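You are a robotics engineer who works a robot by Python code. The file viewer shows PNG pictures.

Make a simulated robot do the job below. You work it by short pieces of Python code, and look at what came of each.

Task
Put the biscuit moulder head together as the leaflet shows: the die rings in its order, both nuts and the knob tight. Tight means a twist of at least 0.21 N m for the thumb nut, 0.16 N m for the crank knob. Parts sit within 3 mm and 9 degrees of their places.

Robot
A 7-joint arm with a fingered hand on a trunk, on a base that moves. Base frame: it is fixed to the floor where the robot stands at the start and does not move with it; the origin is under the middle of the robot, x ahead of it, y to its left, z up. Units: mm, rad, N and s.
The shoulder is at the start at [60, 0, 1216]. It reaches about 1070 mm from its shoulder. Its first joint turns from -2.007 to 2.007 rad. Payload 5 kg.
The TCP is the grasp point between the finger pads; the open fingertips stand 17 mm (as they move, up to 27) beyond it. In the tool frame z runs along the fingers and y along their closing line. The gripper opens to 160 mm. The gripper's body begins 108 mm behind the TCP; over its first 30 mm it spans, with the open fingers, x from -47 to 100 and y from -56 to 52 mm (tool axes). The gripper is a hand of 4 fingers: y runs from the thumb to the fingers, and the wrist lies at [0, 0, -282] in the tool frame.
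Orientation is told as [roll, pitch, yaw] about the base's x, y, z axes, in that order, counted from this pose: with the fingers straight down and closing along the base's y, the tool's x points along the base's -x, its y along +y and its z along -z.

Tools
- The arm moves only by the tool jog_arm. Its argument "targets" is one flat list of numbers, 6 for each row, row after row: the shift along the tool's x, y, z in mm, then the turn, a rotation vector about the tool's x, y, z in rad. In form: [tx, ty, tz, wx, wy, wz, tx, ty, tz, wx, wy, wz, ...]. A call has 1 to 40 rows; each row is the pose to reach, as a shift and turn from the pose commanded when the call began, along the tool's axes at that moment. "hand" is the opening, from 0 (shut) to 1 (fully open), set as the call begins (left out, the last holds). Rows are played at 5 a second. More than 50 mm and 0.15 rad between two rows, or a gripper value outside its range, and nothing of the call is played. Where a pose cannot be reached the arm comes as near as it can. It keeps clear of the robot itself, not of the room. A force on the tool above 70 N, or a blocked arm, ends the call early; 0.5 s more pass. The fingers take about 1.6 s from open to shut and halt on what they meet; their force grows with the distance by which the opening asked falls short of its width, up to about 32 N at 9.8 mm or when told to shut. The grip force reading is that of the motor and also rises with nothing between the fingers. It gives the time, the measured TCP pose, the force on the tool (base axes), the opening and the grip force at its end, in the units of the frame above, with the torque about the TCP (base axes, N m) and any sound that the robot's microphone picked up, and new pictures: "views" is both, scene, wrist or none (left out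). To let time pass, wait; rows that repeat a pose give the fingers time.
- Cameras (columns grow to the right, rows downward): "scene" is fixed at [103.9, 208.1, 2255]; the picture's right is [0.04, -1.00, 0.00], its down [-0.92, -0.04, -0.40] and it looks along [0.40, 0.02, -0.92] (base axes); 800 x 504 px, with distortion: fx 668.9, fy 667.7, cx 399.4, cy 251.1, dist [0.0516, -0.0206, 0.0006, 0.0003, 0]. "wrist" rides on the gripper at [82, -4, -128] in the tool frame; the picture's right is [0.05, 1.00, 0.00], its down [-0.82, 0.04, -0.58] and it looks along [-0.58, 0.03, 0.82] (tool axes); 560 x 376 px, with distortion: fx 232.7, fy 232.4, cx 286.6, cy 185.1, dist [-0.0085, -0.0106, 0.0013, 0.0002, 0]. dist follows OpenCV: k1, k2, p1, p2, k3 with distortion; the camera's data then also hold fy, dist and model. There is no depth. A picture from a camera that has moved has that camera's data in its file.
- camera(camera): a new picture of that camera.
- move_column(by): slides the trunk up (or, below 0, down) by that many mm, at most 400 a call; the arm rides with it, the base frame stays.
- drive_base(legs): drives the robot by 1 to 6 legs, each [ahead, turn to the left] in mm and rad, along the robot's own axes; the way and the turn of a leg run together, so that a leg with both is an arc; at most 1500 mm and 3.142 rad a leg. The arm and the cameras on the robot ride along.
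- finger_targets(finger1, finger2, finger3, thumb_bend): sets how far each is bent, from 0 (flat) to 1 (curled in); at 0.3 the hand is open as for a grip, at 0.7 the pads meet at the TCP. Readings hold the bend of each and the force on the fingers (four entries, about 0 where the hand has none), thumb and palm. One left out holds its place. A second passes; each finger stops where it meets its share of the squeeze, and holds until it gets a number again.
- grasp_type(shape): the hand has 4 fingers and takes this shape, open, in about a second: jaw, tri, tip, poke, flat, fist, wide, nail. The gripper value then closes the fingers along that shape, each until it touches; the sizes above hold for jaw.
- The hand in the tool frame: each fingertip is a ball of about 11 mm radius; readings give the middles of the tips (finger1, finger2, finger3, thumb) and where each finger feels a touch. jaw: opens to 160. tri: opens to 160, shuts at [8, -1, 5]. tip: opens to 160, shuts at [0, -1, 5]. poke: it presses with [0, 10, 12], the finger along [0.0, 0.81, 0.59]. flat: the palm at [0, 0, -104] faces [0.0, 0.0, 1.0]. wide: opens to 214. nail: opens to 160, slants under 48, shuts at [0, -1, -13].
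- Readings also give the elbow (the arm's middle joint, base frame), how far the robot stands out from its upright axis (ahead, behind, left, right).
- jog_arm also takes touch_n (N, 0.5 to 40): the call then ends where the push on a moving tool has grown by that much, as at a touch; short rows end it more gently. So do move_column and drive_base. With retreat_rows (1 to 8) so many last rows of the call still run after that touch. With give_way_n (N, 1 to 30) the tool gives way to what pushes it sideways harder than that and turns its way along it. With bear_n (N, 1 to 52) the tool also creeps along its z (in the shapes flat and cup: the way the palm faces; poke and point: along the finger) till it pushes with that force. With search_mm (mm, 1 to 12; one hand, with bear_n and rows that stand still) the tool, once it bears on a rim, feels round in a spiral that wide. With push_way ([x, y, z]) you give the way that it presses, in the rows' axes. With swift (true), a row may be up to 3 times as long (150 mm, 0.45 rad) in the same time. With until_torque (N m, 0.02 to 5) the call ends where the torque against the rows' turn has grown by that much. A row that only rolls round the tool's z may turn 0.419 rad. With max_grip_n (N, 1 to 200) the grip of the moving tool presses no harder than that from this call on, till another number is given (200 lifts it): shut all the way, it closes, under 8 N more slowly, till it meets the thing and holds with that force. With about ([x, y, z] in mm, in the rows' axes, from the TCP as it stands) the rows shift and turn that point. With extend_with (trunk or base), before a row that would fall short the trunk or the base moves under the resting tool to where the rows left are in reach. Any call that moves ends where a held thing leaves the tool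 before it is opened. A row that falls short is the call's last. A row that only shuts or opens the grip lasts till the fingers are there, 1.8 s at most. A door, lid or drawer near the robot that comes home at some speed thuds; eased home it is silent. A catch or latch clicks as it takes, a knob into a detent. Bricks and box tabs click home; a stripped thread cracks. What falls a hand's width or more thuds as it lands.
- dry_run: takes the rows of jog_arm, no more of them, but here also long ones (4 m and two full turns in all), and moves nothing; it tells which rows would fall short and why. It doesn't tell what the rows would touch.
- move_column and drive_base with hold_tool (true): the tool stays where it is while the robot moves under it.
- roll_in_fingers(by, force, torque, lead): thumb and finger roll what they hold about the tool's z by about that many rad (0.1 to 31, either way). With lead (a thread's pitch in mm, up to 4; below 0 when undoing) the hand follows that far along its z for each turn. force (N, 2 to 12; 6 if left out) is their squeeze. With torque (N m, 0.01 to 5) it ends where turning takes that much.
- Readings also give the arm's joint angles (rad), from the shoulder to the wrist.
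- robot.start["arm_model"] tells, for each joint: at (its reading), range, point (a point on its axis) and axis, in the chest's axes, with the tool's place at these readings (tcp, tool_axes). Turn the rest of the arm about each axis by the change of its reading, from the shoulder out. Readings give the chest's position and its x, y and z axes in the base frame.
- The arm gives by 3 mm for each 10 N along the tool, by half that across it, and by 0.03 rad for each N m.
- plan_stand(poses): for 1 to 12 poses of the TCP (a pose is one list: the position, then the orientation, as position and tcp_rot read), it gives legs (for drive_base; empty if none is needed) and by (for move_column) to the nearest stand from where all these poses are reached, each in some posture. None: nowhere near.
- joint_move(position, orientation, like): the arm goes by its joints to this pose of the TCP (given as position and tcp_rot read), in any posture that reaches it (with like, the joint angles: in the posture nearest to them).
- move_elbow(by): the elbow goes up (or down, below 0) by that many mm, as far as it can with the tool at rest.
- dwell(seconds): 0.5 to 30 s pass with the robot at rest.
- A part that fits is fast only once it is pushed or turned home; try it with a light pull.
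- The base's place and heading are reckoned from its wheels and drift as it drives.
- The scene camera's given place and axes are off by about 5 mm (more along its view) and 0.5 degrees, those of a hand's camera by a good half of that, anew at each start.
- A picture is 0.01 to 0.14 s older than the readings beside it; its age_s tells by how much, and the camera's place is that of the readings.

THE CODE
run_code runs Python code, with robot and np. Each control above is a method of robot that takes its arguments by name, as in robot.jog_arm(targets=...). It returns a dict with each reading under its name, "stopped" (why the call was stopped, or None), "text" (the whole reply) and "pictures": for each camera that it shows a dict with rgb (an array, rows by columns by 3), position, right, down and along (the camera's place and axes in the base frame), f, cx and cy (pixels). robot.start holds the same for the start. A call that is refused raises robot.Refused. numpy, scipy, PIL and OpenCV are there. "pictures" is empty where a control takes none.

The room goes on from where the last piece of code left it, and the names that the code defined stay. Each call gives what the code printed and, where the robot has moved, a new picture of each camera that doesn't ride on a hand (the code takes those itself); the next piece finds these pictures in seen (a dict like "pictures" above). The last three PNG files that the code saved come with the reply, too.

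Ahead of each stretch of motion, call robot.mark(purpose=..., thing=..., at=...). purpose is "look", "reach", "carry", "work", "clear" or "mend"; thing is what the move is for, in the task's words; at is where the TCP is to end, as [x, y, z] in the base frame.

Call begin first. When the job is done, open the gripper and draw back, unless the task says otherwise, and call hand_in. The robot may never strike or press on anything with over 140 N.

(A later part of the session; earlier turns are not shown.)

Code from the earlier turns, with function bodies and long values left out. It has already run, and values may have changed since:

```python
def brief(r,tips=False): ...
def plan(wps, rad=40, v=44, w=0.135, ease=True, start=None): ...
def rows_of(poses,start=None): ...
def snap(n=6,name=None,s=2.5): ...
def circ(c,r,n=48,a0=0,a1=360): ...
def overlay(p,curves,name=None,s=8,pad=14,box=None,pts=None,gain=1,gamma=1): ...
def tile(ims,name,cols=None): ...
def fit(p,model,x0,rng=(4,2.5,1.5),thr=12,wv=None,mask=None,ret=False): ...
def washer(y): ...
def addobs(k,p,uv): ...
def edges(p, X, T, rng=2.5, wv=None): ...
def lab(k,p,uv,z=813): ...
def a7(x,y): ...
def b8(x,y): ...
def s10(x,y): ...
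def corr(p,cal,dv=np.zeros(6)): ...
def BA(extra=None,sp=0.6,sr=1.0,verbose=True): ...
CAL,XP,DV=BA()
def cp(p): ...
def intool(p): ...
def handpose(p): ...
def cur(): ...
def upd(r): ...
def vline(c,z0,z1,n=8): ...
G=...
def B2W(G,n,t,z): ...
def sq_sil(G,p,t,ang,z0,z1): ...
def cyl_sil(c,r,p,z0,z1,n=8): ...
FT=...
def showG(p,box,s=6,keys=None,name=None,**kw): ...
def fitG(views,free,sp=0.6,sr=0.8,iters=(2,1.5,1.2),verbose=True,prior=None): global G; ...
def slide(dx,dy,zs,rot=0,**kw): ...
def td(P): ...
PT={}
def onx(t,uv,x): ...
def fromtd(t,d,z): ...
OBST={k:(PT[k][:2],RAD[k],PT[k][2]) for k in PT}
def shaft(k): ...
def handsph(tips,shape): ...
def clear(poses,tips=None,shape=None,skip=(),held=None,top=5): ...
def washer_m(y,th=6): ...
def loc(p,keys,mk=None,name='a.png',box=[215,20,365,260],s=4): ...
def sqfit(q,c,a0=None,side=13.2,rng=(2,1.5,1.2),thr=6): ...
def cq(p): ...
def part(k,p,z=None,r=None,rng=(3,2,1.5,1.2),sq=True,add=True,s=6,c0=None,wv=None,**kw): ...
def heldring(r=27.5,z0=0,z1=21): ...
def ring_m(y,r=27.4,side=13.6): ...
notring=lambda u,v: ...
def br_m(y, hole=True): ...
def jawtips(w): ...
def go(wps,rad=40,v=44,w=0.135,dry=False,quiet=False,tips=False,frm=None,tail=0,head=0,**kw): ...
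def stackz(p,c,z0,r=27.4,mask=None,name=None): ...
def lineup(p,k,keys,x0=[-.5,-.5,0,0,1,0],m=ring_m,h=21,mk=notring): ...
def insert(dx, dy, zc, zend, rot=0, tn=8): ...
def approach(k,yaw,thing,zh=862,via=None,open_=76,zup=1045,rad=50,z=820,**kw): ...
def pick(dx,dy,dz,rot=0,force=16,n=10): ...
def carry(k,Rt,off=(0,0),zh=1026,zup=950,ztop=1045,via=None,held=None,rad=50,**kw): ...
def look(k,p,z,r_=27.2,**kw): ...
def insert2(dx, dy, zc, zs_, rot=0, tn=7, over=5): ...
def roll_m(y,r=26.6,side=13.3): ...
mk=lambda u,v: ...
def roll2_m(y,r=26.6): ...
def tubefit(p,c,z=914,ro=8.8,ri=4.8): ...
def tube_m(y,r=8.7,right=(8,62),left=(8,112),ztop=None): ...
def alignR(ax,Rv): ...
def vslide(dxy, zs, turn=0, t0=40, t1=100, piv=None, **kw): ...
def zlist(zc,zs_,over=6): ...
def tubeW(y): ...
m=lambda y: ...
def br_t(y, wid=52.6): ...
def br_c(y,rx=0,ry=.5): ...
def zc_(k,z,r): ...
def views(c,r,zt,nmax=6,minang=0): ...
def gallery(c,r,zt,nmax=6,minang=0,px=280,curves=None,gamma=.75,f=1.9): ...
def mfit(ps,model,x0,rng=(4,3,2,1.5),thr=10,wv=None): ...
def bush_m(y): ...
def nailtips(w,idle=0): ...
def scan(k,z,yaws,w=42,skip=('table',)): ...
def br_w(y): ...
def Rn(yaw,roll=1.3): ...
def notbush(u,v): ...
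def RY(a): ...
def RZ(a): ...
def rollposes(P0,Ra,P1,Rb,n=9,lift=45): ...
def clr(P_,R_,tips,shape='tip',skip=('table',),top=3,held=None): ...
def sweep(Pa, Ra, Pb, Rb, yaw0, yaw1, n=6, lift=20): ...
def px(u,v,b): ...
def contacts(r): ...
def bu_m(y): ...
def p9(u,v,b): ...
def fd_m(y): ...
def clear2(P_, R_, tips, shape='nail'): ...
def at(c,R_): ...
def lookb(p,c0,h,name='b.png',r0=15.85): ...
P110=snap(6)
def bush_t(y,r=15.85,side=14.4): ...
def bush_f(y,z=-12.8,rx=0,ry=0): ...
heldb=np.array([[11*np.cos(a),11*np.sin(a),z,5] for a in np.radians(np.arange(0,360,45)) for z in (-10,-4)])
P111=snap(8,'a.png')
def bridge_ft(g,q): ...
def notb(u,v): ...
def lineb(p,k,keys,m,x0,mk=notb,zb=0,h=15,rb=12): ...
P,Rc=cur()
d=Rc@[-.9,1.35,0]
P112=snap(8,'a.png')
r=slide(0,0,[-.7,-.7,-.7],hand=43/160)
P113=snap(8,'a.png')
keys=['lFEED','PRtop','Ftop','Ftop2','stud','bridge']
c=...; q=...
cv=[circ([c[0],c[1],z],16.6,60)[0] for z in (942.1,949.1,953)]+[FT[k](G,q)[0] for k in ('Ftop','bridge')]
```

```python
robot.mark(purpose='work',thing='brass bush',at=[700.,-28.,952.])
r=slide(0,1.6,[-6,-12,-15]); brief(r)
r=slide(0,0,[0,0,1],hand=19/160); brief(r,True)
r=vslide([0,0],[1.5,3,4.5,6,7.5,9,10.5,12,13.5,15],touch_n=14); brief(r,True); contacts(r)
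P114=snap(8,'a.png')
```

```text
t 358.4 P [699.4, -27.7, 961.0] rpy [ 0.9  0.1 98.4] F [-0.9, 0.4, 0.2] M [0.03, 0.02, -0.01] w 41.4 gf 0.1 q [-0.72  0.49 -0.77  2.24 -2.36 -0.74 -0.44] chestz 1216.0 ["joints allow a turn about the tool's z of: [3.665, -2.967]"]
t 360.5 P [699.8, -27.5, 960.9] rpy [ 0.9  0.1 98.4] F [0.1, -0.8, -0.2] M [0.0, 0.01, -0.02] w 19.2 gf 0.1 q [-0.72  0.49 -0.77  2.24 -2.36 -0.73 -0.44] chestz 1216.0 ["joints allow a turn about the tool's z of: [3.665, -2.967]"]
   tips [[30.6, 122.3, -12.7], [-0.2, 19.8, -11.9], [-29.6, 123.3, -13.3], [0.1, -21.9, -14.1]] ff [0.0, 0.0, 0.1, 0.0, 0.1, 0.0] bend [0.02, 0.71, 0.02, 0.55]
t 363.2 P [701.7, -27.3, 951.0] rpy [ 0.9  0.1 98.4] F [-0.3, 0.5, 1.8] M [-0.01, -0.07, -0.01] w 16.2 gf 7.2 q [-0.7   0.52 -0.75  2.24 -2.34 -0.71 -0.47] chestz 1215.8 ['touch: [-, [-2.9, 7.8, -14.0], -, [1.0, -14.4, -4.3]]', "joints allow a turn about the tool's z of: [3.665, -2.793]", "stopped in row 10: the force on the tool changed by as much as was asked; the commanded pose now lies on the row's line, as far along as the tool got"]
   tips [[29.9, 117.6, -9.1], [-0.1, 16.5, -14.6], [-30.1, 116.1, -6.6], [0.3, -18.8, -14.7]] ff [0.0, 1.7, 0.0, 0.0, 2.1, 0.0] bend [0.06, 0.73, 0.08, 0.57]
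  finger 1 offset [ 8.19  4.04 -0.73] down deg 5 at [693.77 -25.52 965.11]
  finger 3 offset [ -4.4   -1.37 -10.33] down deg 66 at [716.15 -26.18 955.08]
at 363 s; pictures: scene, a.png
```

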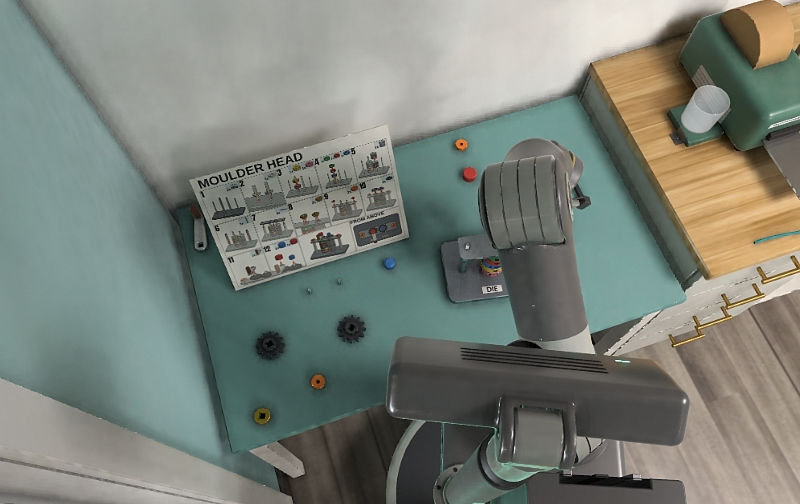

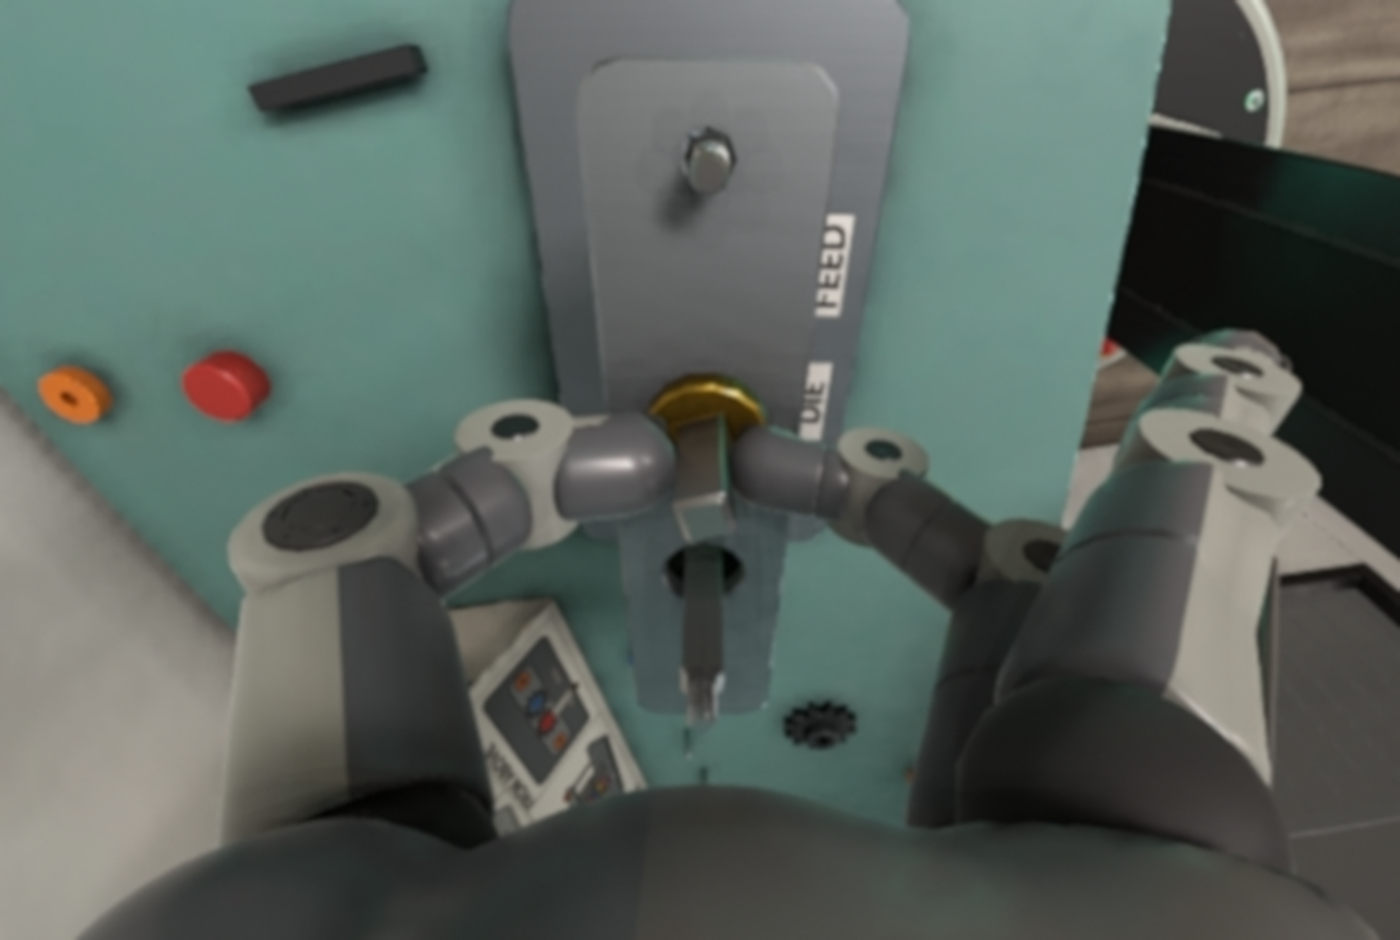

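```python
p=P114; fitG([(p,keys,lambda u,v:(v<148)|((abs(u-280)<42)&(v>205)))],[],sp=1.5,sr=1.5,iters=(3,2,1.5,1.2),verbose=False); q=cp(p); print(handpose(p)[0],DV[id(p)])
cv=[circ([c[0],c[1],z],16.6,60)[0] for z in (942.1,949.1,953)]+[FT[k](G,q)[0] for k in ('Ftop','bridge')]
tile([overlay(cp(p_),cv,None,10,box=[240,138,325,228],gamma=.7) for p_ in (P113,P114)],'b.png')
```

```text
[700.27 -28.21 949.64] [-0.79 -1.19 -1.36  3.04 -3.06 -3.84]
at 363 s; pictures: b.png
```

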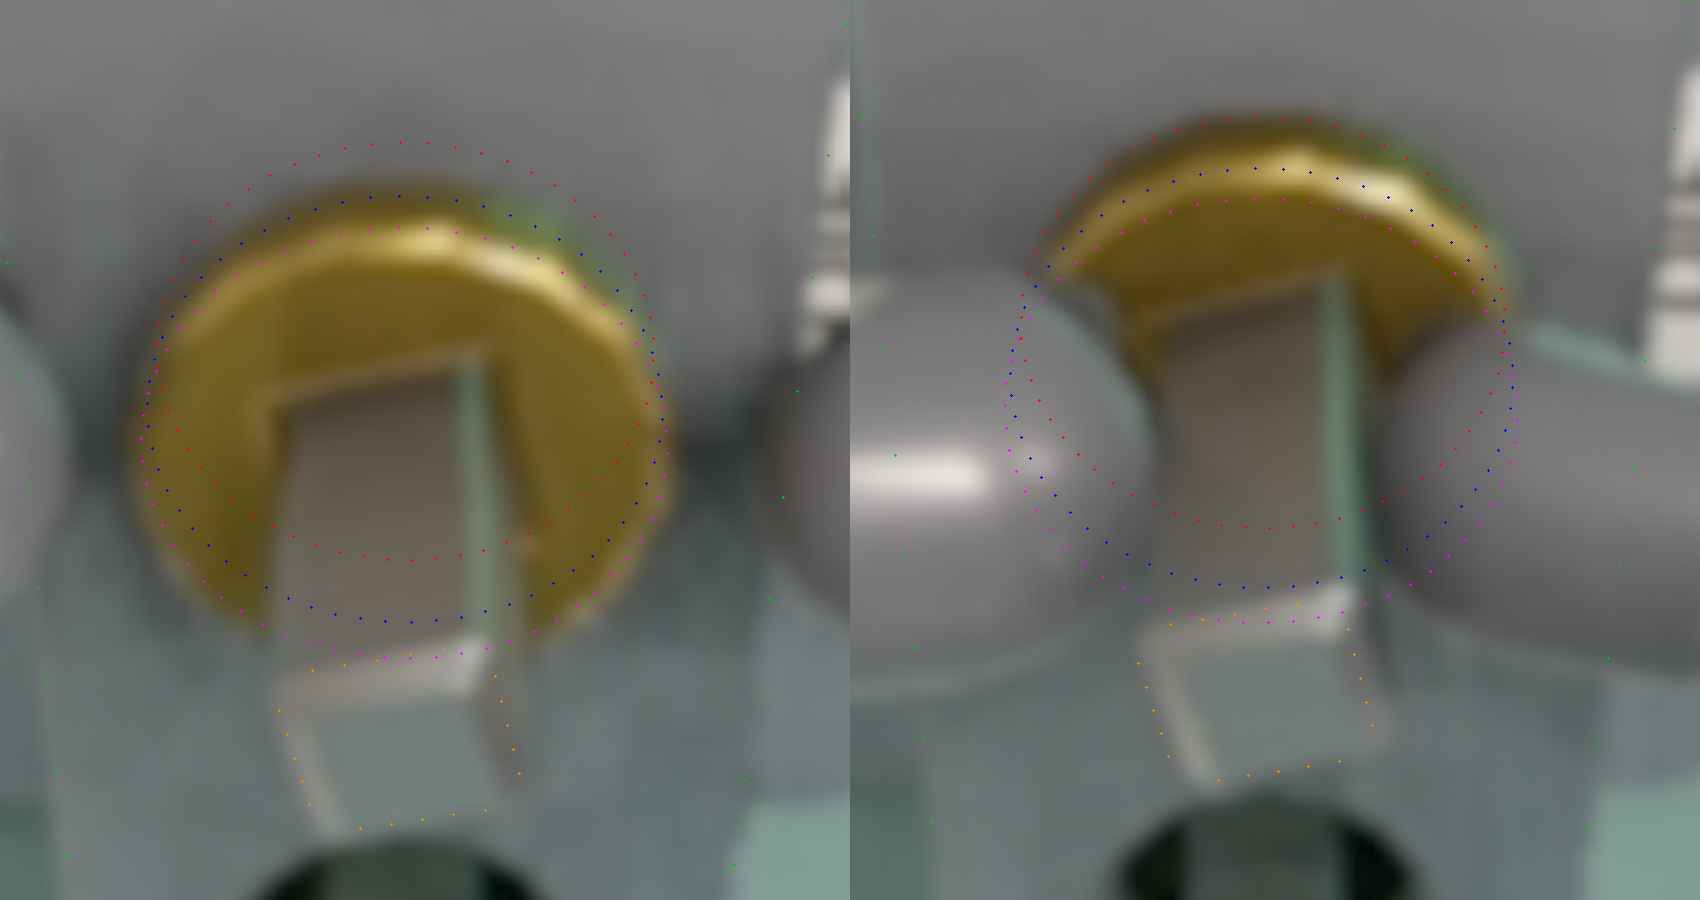

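```python
P,Rc=cur(); PT['bushL']=np.array([327.9,511.3,812.5]); OBST['bushL']=(PT['bushL'][:2],17,815)
Rp=Rn(98,1.0); tg=PT['bushL']+Rp@[0,1.3,0]
robot.mark(purpose='reach',thing='second brass bush',at=[float(tg[0]),float(tg[1]),800.])
wps=[([P[0],P[1],1050],Rc),([600,260,1030],Rp),([tg[0]+20,tg[1]-20,920],Rp),([tg[0],tg[1],870],Rp),([tg[0],tg[1],832],Rp)]
ps=plan(wps,60); print(len(ps),clear(ps,nailtips(43),'nail',skip=('table',),top=6))
r=go(wps,60,head=1,hand=43/160,tips=True)
P115=snap(8,'a.png'); d,x2=lookb(P115,PT['bushL'],2)
```

```text
21 [('feed', (9.2, 0, 12)), ('B3', (17.1, 0, 12)), ('B2', (17.4, 0, 12)), ('B4', (19.5, 0, 12)), ('bushL', (21.9, 20, 12)), ('B1', (22.4, 0, 12))]
t 368.7 P [321.3, 509.9, 831.8] rpy [ 0.9  0.1 98.4] F [0.0, -0.2, 0.6] M [0.0, -0.02, 0.0] w 41.7 gf 0.1 q [-1.82  0.92 -0.4   1.74 -2.35 -0.7   1.09] chestz 1216.0 ["joints allow a turn about the tool's z of: [0.175, -4.363]"]
   tips [[29.4, 124.5, -14.9], [0.3, 31.8, -11.9], [-30.6, 124.3, -15.2], [0.4, -33.9, -13.7]] ff [0.0, 0.1, 0.0, 0.0, 0.0, 0.0] bend [0.01, 0.63, 0.02, 0.5]
z free [328.11 504.42 820.17  12.08  -2.27] 0.21 56 | z fixed [327.64 508.7   16.72  12.74  -2.27] 0.21 56
hand [321.84 508.83 831.9 ] 98.3 in tool [ 0.94 -6.03 19.3 ] hole vs hand -10.6
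at 369 s; pictures: scene, a.png, b.png
```

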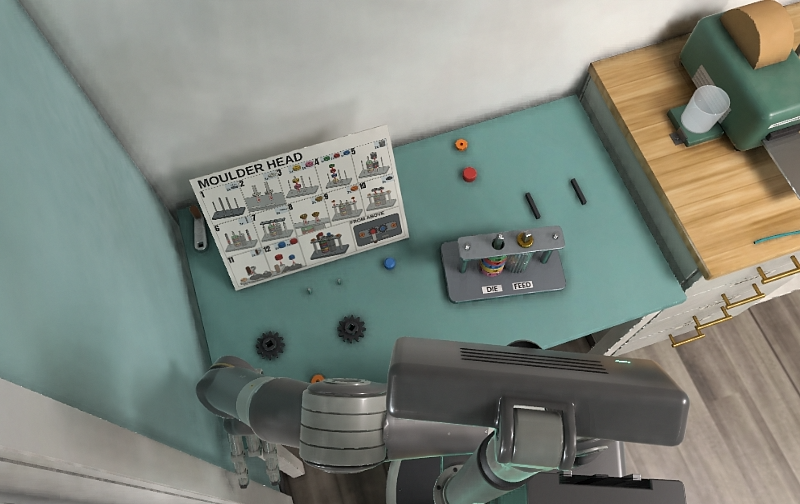

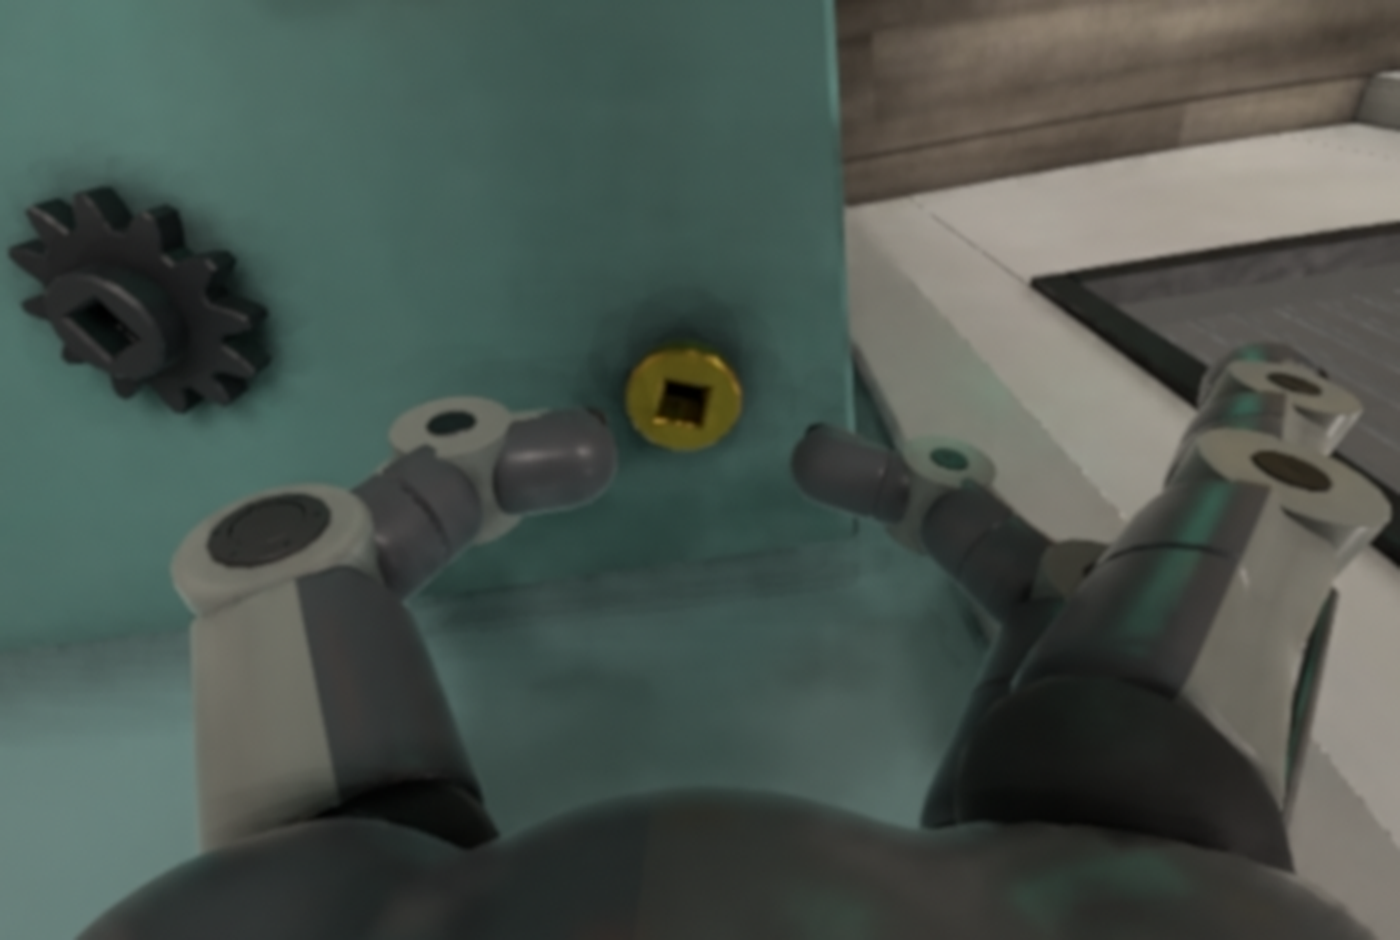

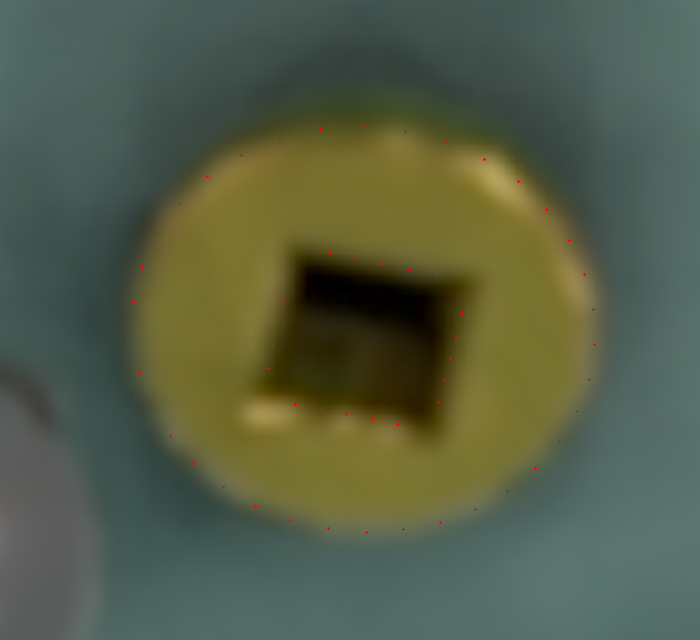

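```python
rows=[]
for z,f_ in zip([4,10,16,21,25,27.5,29.5,31,32.3,33.6,35],[.7,1]+[1]*9): rows+=[.7*f_,-4.7*f_,z,0,0,0]
r=upd(robot.jog_arm(targets=[float(v) for v in rows],touch_n=2.5)); brief(r,True); contacts(r)
assert r['position'][2]<802
r=slide(0,0,[0]*7,hand=0,max_grip_n=8); brief(r,True); contacts(r)
P116=snap(4)
robot.mark(purpose='carry',thing='second brass bush',at=[float(shaft('die')[0]),float(shaft('die')[1]),945.])
r=slide(0,0,[-1,-3,-6,-10,-13,-14]); brief(r,True); contacts(r)
P117=snap(6)
tile([overlay(cp(p),[],None,7,box=[215,135,350,225],gamma=.6) for p in (P116,P117)],'b.png',1)
cq(P117); xb=fit(intool(P117),bush_f,[0,-.5,10.6],rng=(3,2,1.5,1.2),thr=8); print(xb); xb=xb[0]
```

```text
t 371.6 P [326.3, 511.6, 798.9] rpy [ 0.8  0.1 98.4] F [0.7, -0.1, 0.8] M [-0.01, -0.04, -0.04] w 41.8 gf 0.1 q [-1.79  0.99 -0.38  1.71 -2.33 -0.66  1.05] chestz 1215.9 ['touch: [-, -, -, [-0.1, -34.4, -1.6]]', "joints allow a turn about the tool's z of: [0.349, -4.363]", "stopped in row 11: the force on the tool changed by as much as was asked; the commanded pose now lies on the row's line, as far along as the tool got"]
   tips [[29.4, 124.5, -14.9], [0.3, 31.8, -11.9], [-30.6, 124.3, -15.2], [0.4, -33.9, -13.7]] ff [0.0, 0.1, 0.0, 0.1, 1.2, 0.0] bend [0.01, 0.63, 0.02, 0.5]
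  finger 3 offset [  0.26   0.53 -12.11] down deg 87 at [360.34 516.71 800.02]
t 374.0 P [326.2, 511.2, 799.1] rpy [ 0.9  0.1 98.4] F [-0.9, 0.1, 0.7] M [0.01, -0.01, 0.0] w 28.7 gf 8.2 q [-1.79  0.99 -0.38  1.71 -2.33 -0.66  1.05] chestz 1215.9 ['mean force: [0.15, -0.04, 0.34]', 'touch: [-, [0.5, 15.9, -12.0], -, [0.2, -18.6, -14.1]]', "joints allow a turn about the tool's z of: [0.349, -4.363]"]
   tips [[30.9, 94.7, 5.5], [0.1, 24.0, -11.4], [-30.5, 94.4, 4.1], [0.8, -27.7, -13.4]] ff [0.0, 7.0, 0.0, 0.0, 7.1, 0.0] bend [0.26, 0.69, 0.26, 0.52]
  finger 1 offset [8.08 0.79 0.48] down deg -3 at [310.72 508.43 811.34]
  finger 3 offset [-9.08 -0.73  0.84] down deg -5 at [344.84 513.76 812.92]
t 375.6 P [327.1, 510.5, 813.9] rpy [ 0.9  0.1 98.4] F [0.6, -0.2, -0.5] M [0.01, 0.02, -0.03] w 28.3 gf 7.9 q [-1.8   0.96 -0.39  1.72 -2.34 -0.68  1.06] chestz 1215.9 ['touch: [-, [0.3, 16.2, -12.0], -, [0.0, -17.6, -14.0]]', "joints allow a turn about the tool's z of: [0.175, -4.363]"]
   tips [[30.9, 94.7, 5.5], [0.1, 24.0, -11.4], [-30.2, 94.3, 5.3], [0.8, -27.7, -13.4]] ff [0.0, 7.1, 0.0, 0.1, 7.0, 0.0] bend [0.26, 0.69, 0.27, 0.52]
  finger 1 offset [7.75 0.94 0.48] down deg -4 at [311.29 507.88 826.14]
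  finger 3 offset [-10.1   -0.68   0.75] down deg -4 at [344.72 513.11 827.63]
(array([ 0.98,  0.46, 15.23]), np.float64(0.6185232015534455), np.int64(47))
at 376 s; pictures: scene, b.png
```

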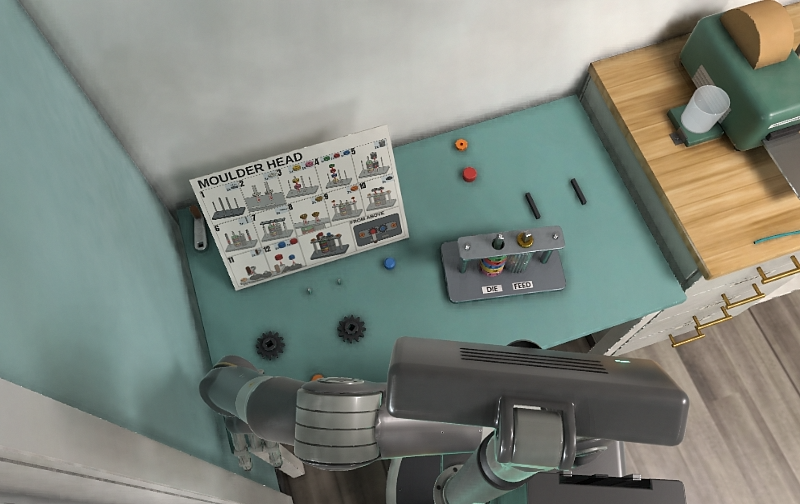

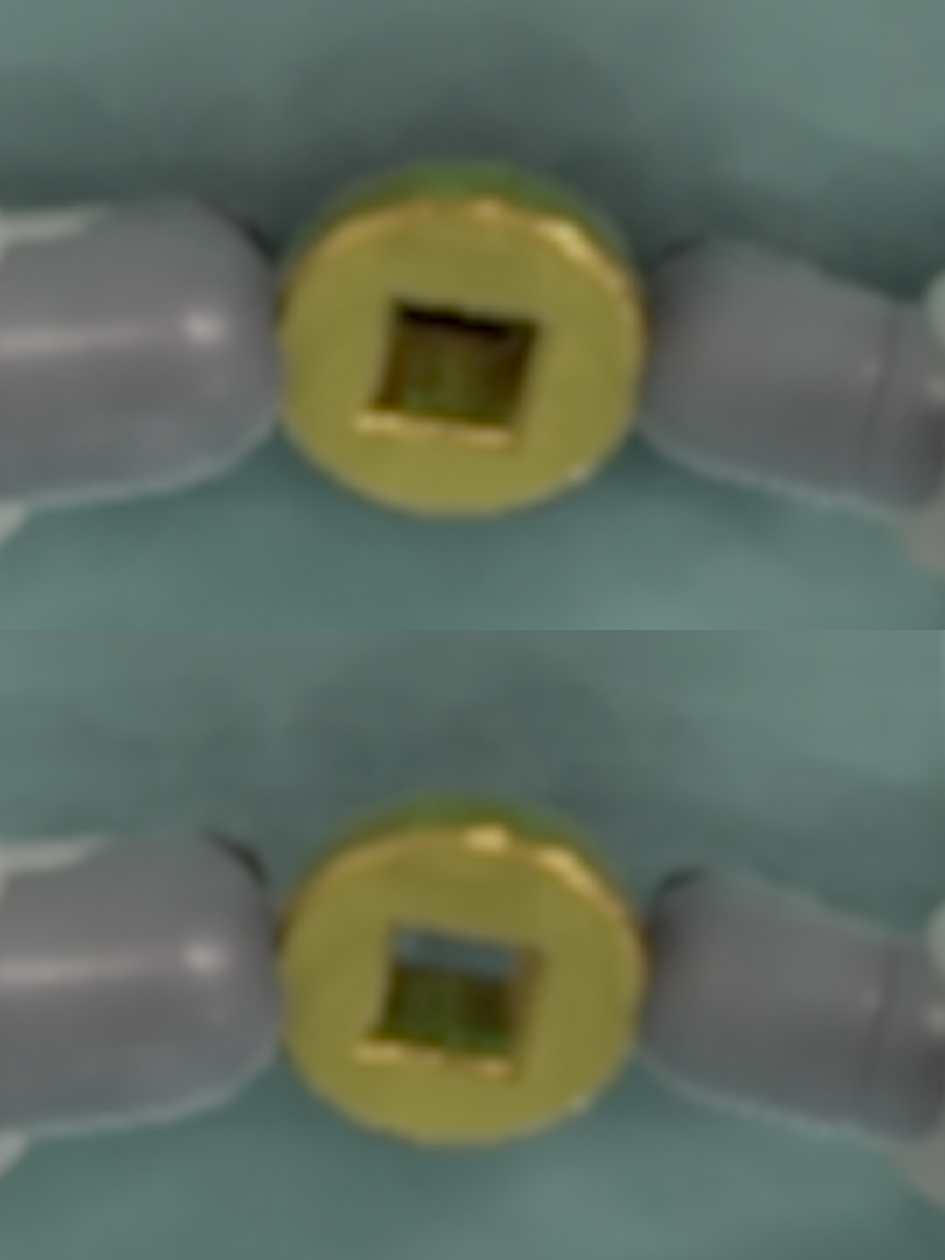

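```python
def bush_g(y,z=-12.3): return ring_m([y[0],y[1],z,0,0,y[2]],y[3],y[4])
for p in (P116,P117,P110,P111):
    cq(p); print(fit(intool(p),bush_g,[0,-.5,10 if p in (P116,P117) else -17,16.5,13.5],rng=(3,2,1.5,1.2),thr=8)) if False else None
xs=[]
for p,a0 in ((P116,10),(P117,10),(P110,-17),(P111,-17)):
    cq(p); o=fit(intool(p),bush_g,[0,-.5,a0,16.5,13.5],rng=(3,2,1.5,1.2),thr=8); print(o); xs.append(o[0])
xb=(xs[0]+xs[1])/2; OBST.pop('bushL',None)
P,Rc=cur(); Rt=Rn(G['phi']+90+xb[2],1.0); tg=shaft('die')-Rt@[xb[0],xb[1],0]
wps=[([P[0],P[1],880],Rc),([590,270,1040],Rt),([tg[0],tg[1],1040],Rt),([tg[0],tg[1],1008],Rt)]
ps=plan(wps,60,v=38); print(len(ps),clear(ps,held=heldb,skip=('table',),top=5))
print(robot.dry_run(targets=rows_of(ps+[(ps[-1][0]-[0,0,z],Rt) for z in (30,65)]))['text'])
```

```text
(array([ 0.37, -0.38,  7.3 , 16.89, 12.61]), np.float64(0.12689574704900836), np.int64(77))
(array([ 0.51, -0.25,  7.71, 16.84, 12.9 ]), np.float64(0.14610119734834084), np.int64(75))
(array([  0.3 ,  -0.3 , -18.97,  16.44,  13.07]), np.float64(0.27868070494117464), np.int64(78))
(array([  0.23,  -0.45, -17.98,  16.45,  12.92]), np.float64(0.2590223280107432), np.int64(79))
21 [('die', (8.0, 20, 43)), ('wall', (37.1, 0, 22)), ('feed', (41.8, 20, 31)), ('gearL', (55.6, 0, 27)), ('B5', (61.8, 20, 43))]
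every row is in reach
fingertips at the last pose, as now bent (base frame): [[609.0, -28.0, 938.0], [668.0, 22.0, 954.0], [591.0, 29.0, 938.0], [717.0, 38.0, 955.0]]
at 376 s; pictures: scene
```

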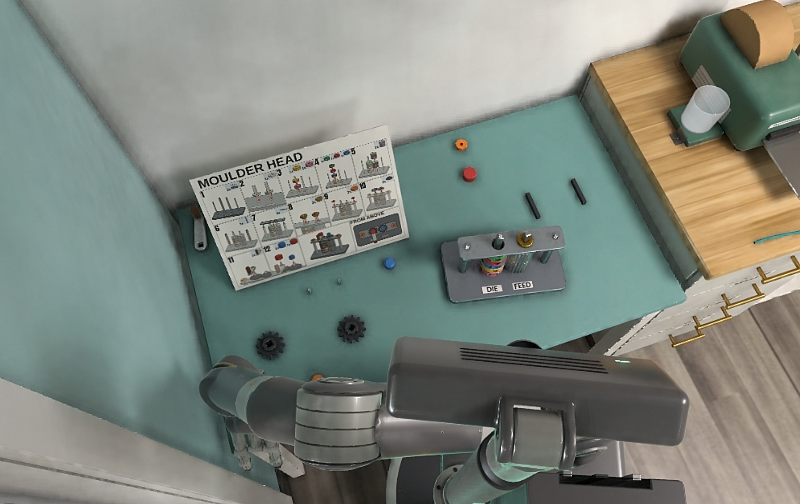

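```python
r=go(wps,60,v=38,tips=True); contacts(r)
P118=snap(8,'a.png')
x,d=lineb(P118,'die',['lDIE','lFEED','PRtop','Ftop','Ftop2','PLtop','bridge'],bush_g,xb)
```

```text
t 380.2 P [690.8, 29.9, 1006.2] rpy [  1.1  -0.1 107.7] F [0.4, 0.5, -0.9] M [0.03, -0.02, -0.03] w 28.2 gf 7.8 q [-0.88  0.36 -0.79  2.23 -2.53 -0.82 -0.27] chestz 1216.3 ['touch: [-, [-0.9, 16.5, -12.5], -, [0.5, -17.3, -13.8]]', "joints allow a turn about the tool's z of: [3.665, -2.967]"]
   tips [[30.9, 94.7, 5.5], [0.1, 24.0, -11.4], [-30.2, 94.3, 5.3], [0.8, -27.7, -13.4]] ff [0.1, 6.5, 0.0, 0.0, 6.7, 0.1] bend [0.26, 0.69, 0.27, 0.52]
  finger 1 offset [6.86 3.24 0.96] down deg -7 at [ 675.04   25.8  1019.01]
  finger 3 offset [-9.99 -2.88  0.6 ] down deg -3 at [ 707.68   34.75 1019.67]
{}
dv [ 0.73 -1.24 -4.08  0.82  3.07 -0.35] sd [0.19 0.21 0.72]
[('lDIE', 15, 0.6), ('lFEED', 15, 0.3), ('Ftop', 20, 0.9), ('Ftop2', 13, 0.4), ('bridge', 17, 0.8)]
in hand [ 0.53 -0.57  8.25 16.61 12.69] 0.22 79
hand [ 690.37   30.07 1002.35] [  1.16  -0.16 107.58] shaft top in tool [ 0.91  0.25 19.7 ]
at 380 s; pictures: scene, a.png, b.png
```

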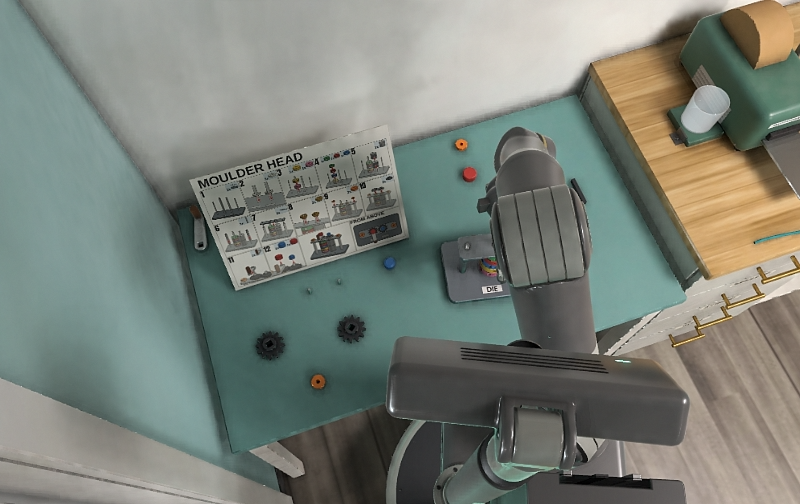

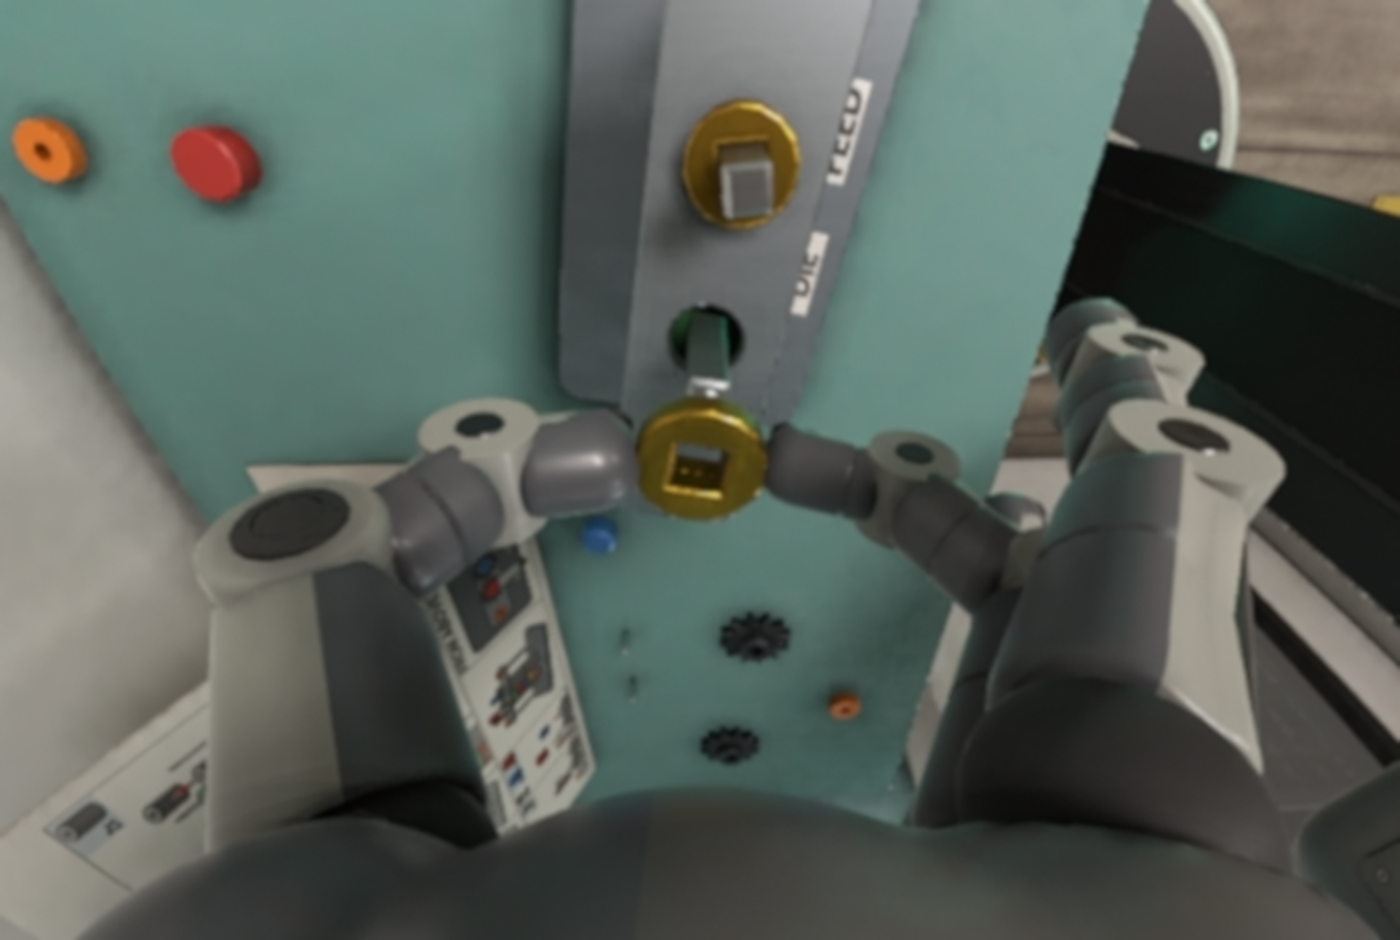

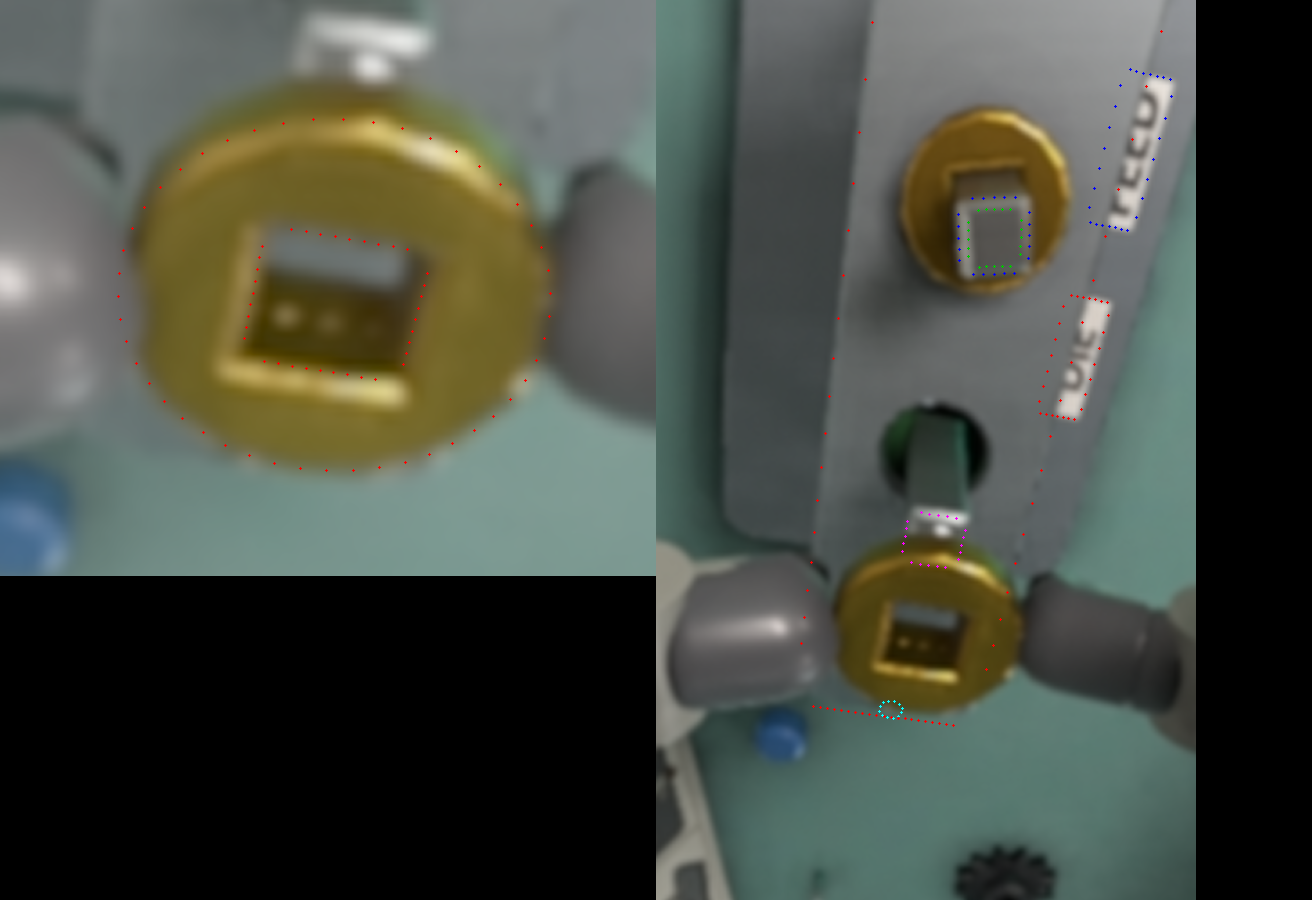

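```python
P,Rc=cur(); d=Rc@[.3,1.5,0]
r=vslide(d[:2],[3,8,13,16.5,19,21,23,25,28,33,38,43,48,53,56.5,59,61,62.7,64.4],turn=.3,t0=0,t1=8,touch_n=4); brief(r,True); contacts(r)
P119=snap(6,'a.png')
```

```text
t 384.7 P [688.5, 30.1, 944.0] rpy [  1.    0.  108.2] F [-0.4, 1.6, 1.4] M [-0.03, -0.03, 0.03] w 28.5 gf 7.8 q [-0.77  0.5  -0.66  2.26 -2.41 -0.66 -0.46] chestz 1216.3 ['touch: [-, [0.5, 16.4, -12.3], -, [0.3, -19.4, -11.6]]', "joints allow a turn about the tool's z of: [3.665, -2.793]", "stopped in row 19: the force on the tool changed by as much as was asked; the commanded pose now lies on the row's line, as far along as the tool got"]
   tips [[30.9, 94.7, 5.5], [0.1, 24.0, -11.4], [-30.2, 94.3, 5.3], [-0.3, -28.5, -14.8]] ff [0.1, 6.9, 0.1, 0.1, 8.1, 0.0] bend [0.26, 0.69, 0.27, 0.52]
  finger 1 offset [7.36 2.   0.76] down deg -6 at [673.29  24.56 956.59]
  finger 3 offset [-8.51 -3.43 -3.04] down deg 18 at [707.22  35.95 955.25]
at 385 s; pictures: scene, a.png
```

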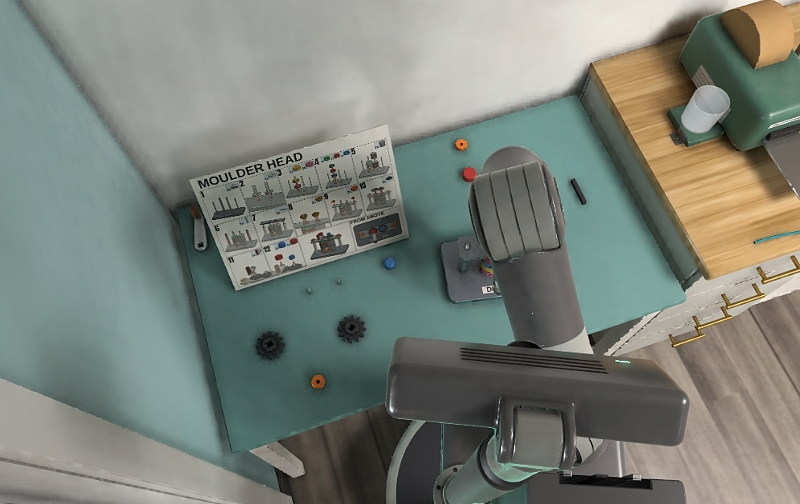

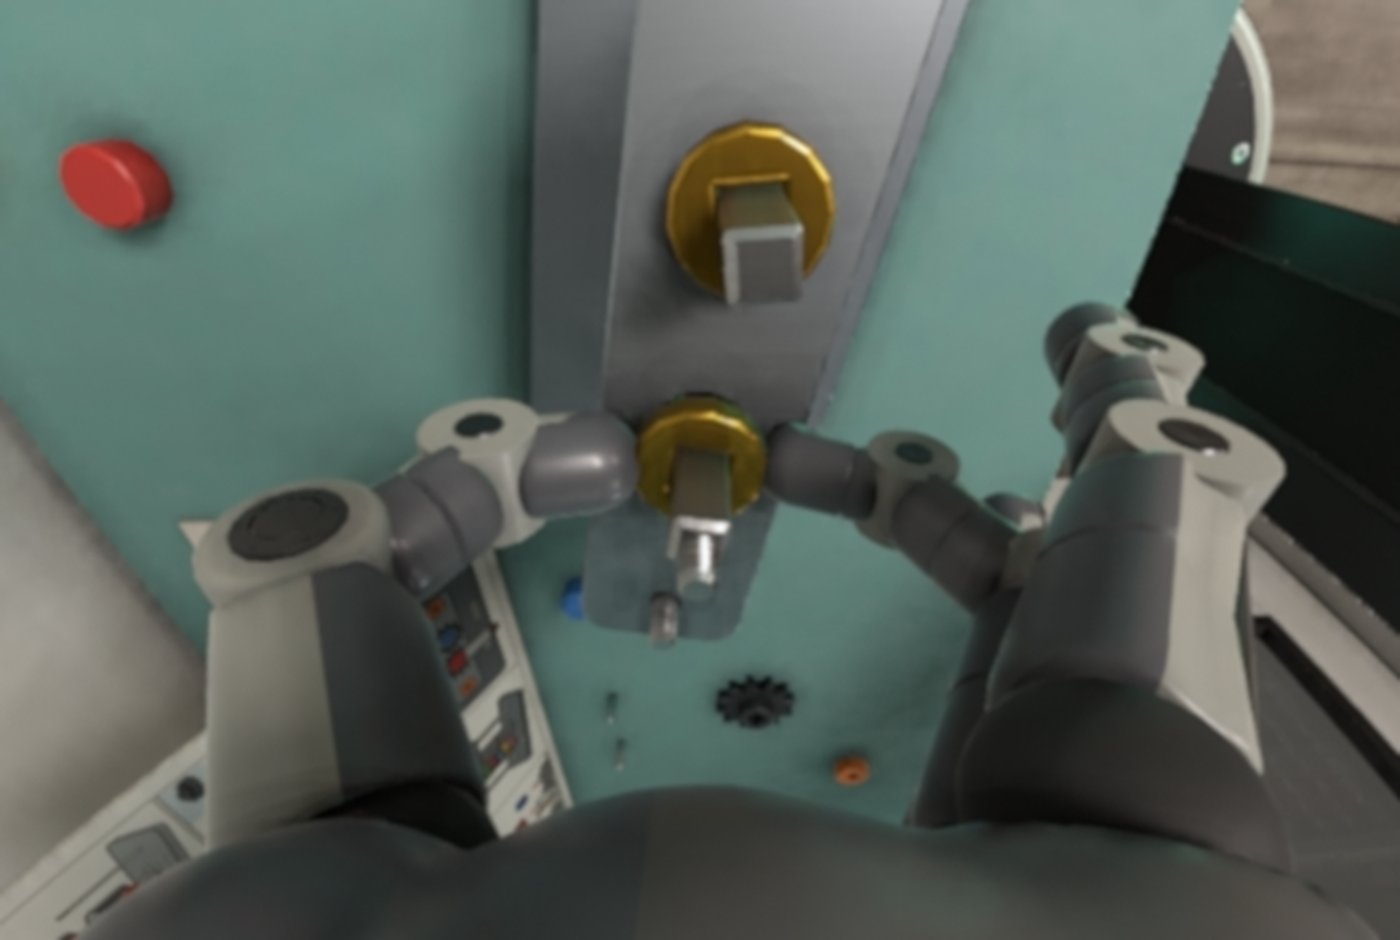

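```python
robot.mark(purpose='work',thing='second brass bush',at=[689.,30.,952.])
rows=[0,0,-.7,0,0,0]*2+[0,.5,-6,0,0,0, 0,.8,-13,0,0,0, 0,.8,-16,0,0,0]
r=upd(robot.jog_arm(targets=[float(v) for v in rows],hand=42/160)); brief(r,True)
P120=snap(8); p=P120; c=shaft('die')
keys=['Ftop','Ftop2','Dtop','stud','bridge']
fitG([(p,keys,lambda u,v:(v<150)|((abs(u-275)<42)&(v>188)))],[],sp=1.5,sr=1.5,iters=(3,2,1.5,1.2)); q=cp(p); print(handpose(p)[0])
cv=[circ([c[0],c[1],z],16.6,60)[0] for z in (942.1,949.1,953)]+[FT[k](G,q)[0] for k in ('Dtop','bridge','Ftop')]+[circ([*shaft('feed')[:2],949.1],16.6,60)[0]]
overlay(q,cv,'b.png',6,box=[230,40,345,245],gamma=.7);
```

```text
t 386.9 P [687.6, 28.3, 959.7] rpy [  1.   -0.1 108.2] F [-0.1, 0.1, -0.2] M [-0.03, -0.01, -0.02] w 40.9 gf 0.1 q [-0.8   0.46 -0.7   2.26 -2.44 -0.7  -0.42] chestz 1216.3 ["joints allow a turn about the tool's z of: [3.665, -2.793]"]
   tips [[29.7, 125.0, -15.3], [0.3, 31.0, -10.8], [-29.9, 125.4, -15.7], [0.1, -34.2, -13.3]] ff [0.0, 0.1, 0.0, 0.1, 0.0, 0.0] bend [0.01, 0.64, 0.02, 0.5]
{}
dv [ 0.31 -0.46 -3.08  9.56  6.78 -3.1 ] sd [0.32 0.27 0.35]
[('Ftop', 10, 0.6), ('Ftop2', 10, 1.1), ('Dtop', 13, 0.4), ('stud', 10, 0.0), ('bridge', 39, 0.4)]
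[687.28  30.03 957.05]
at 387 s; pictures: scene, b.png
```

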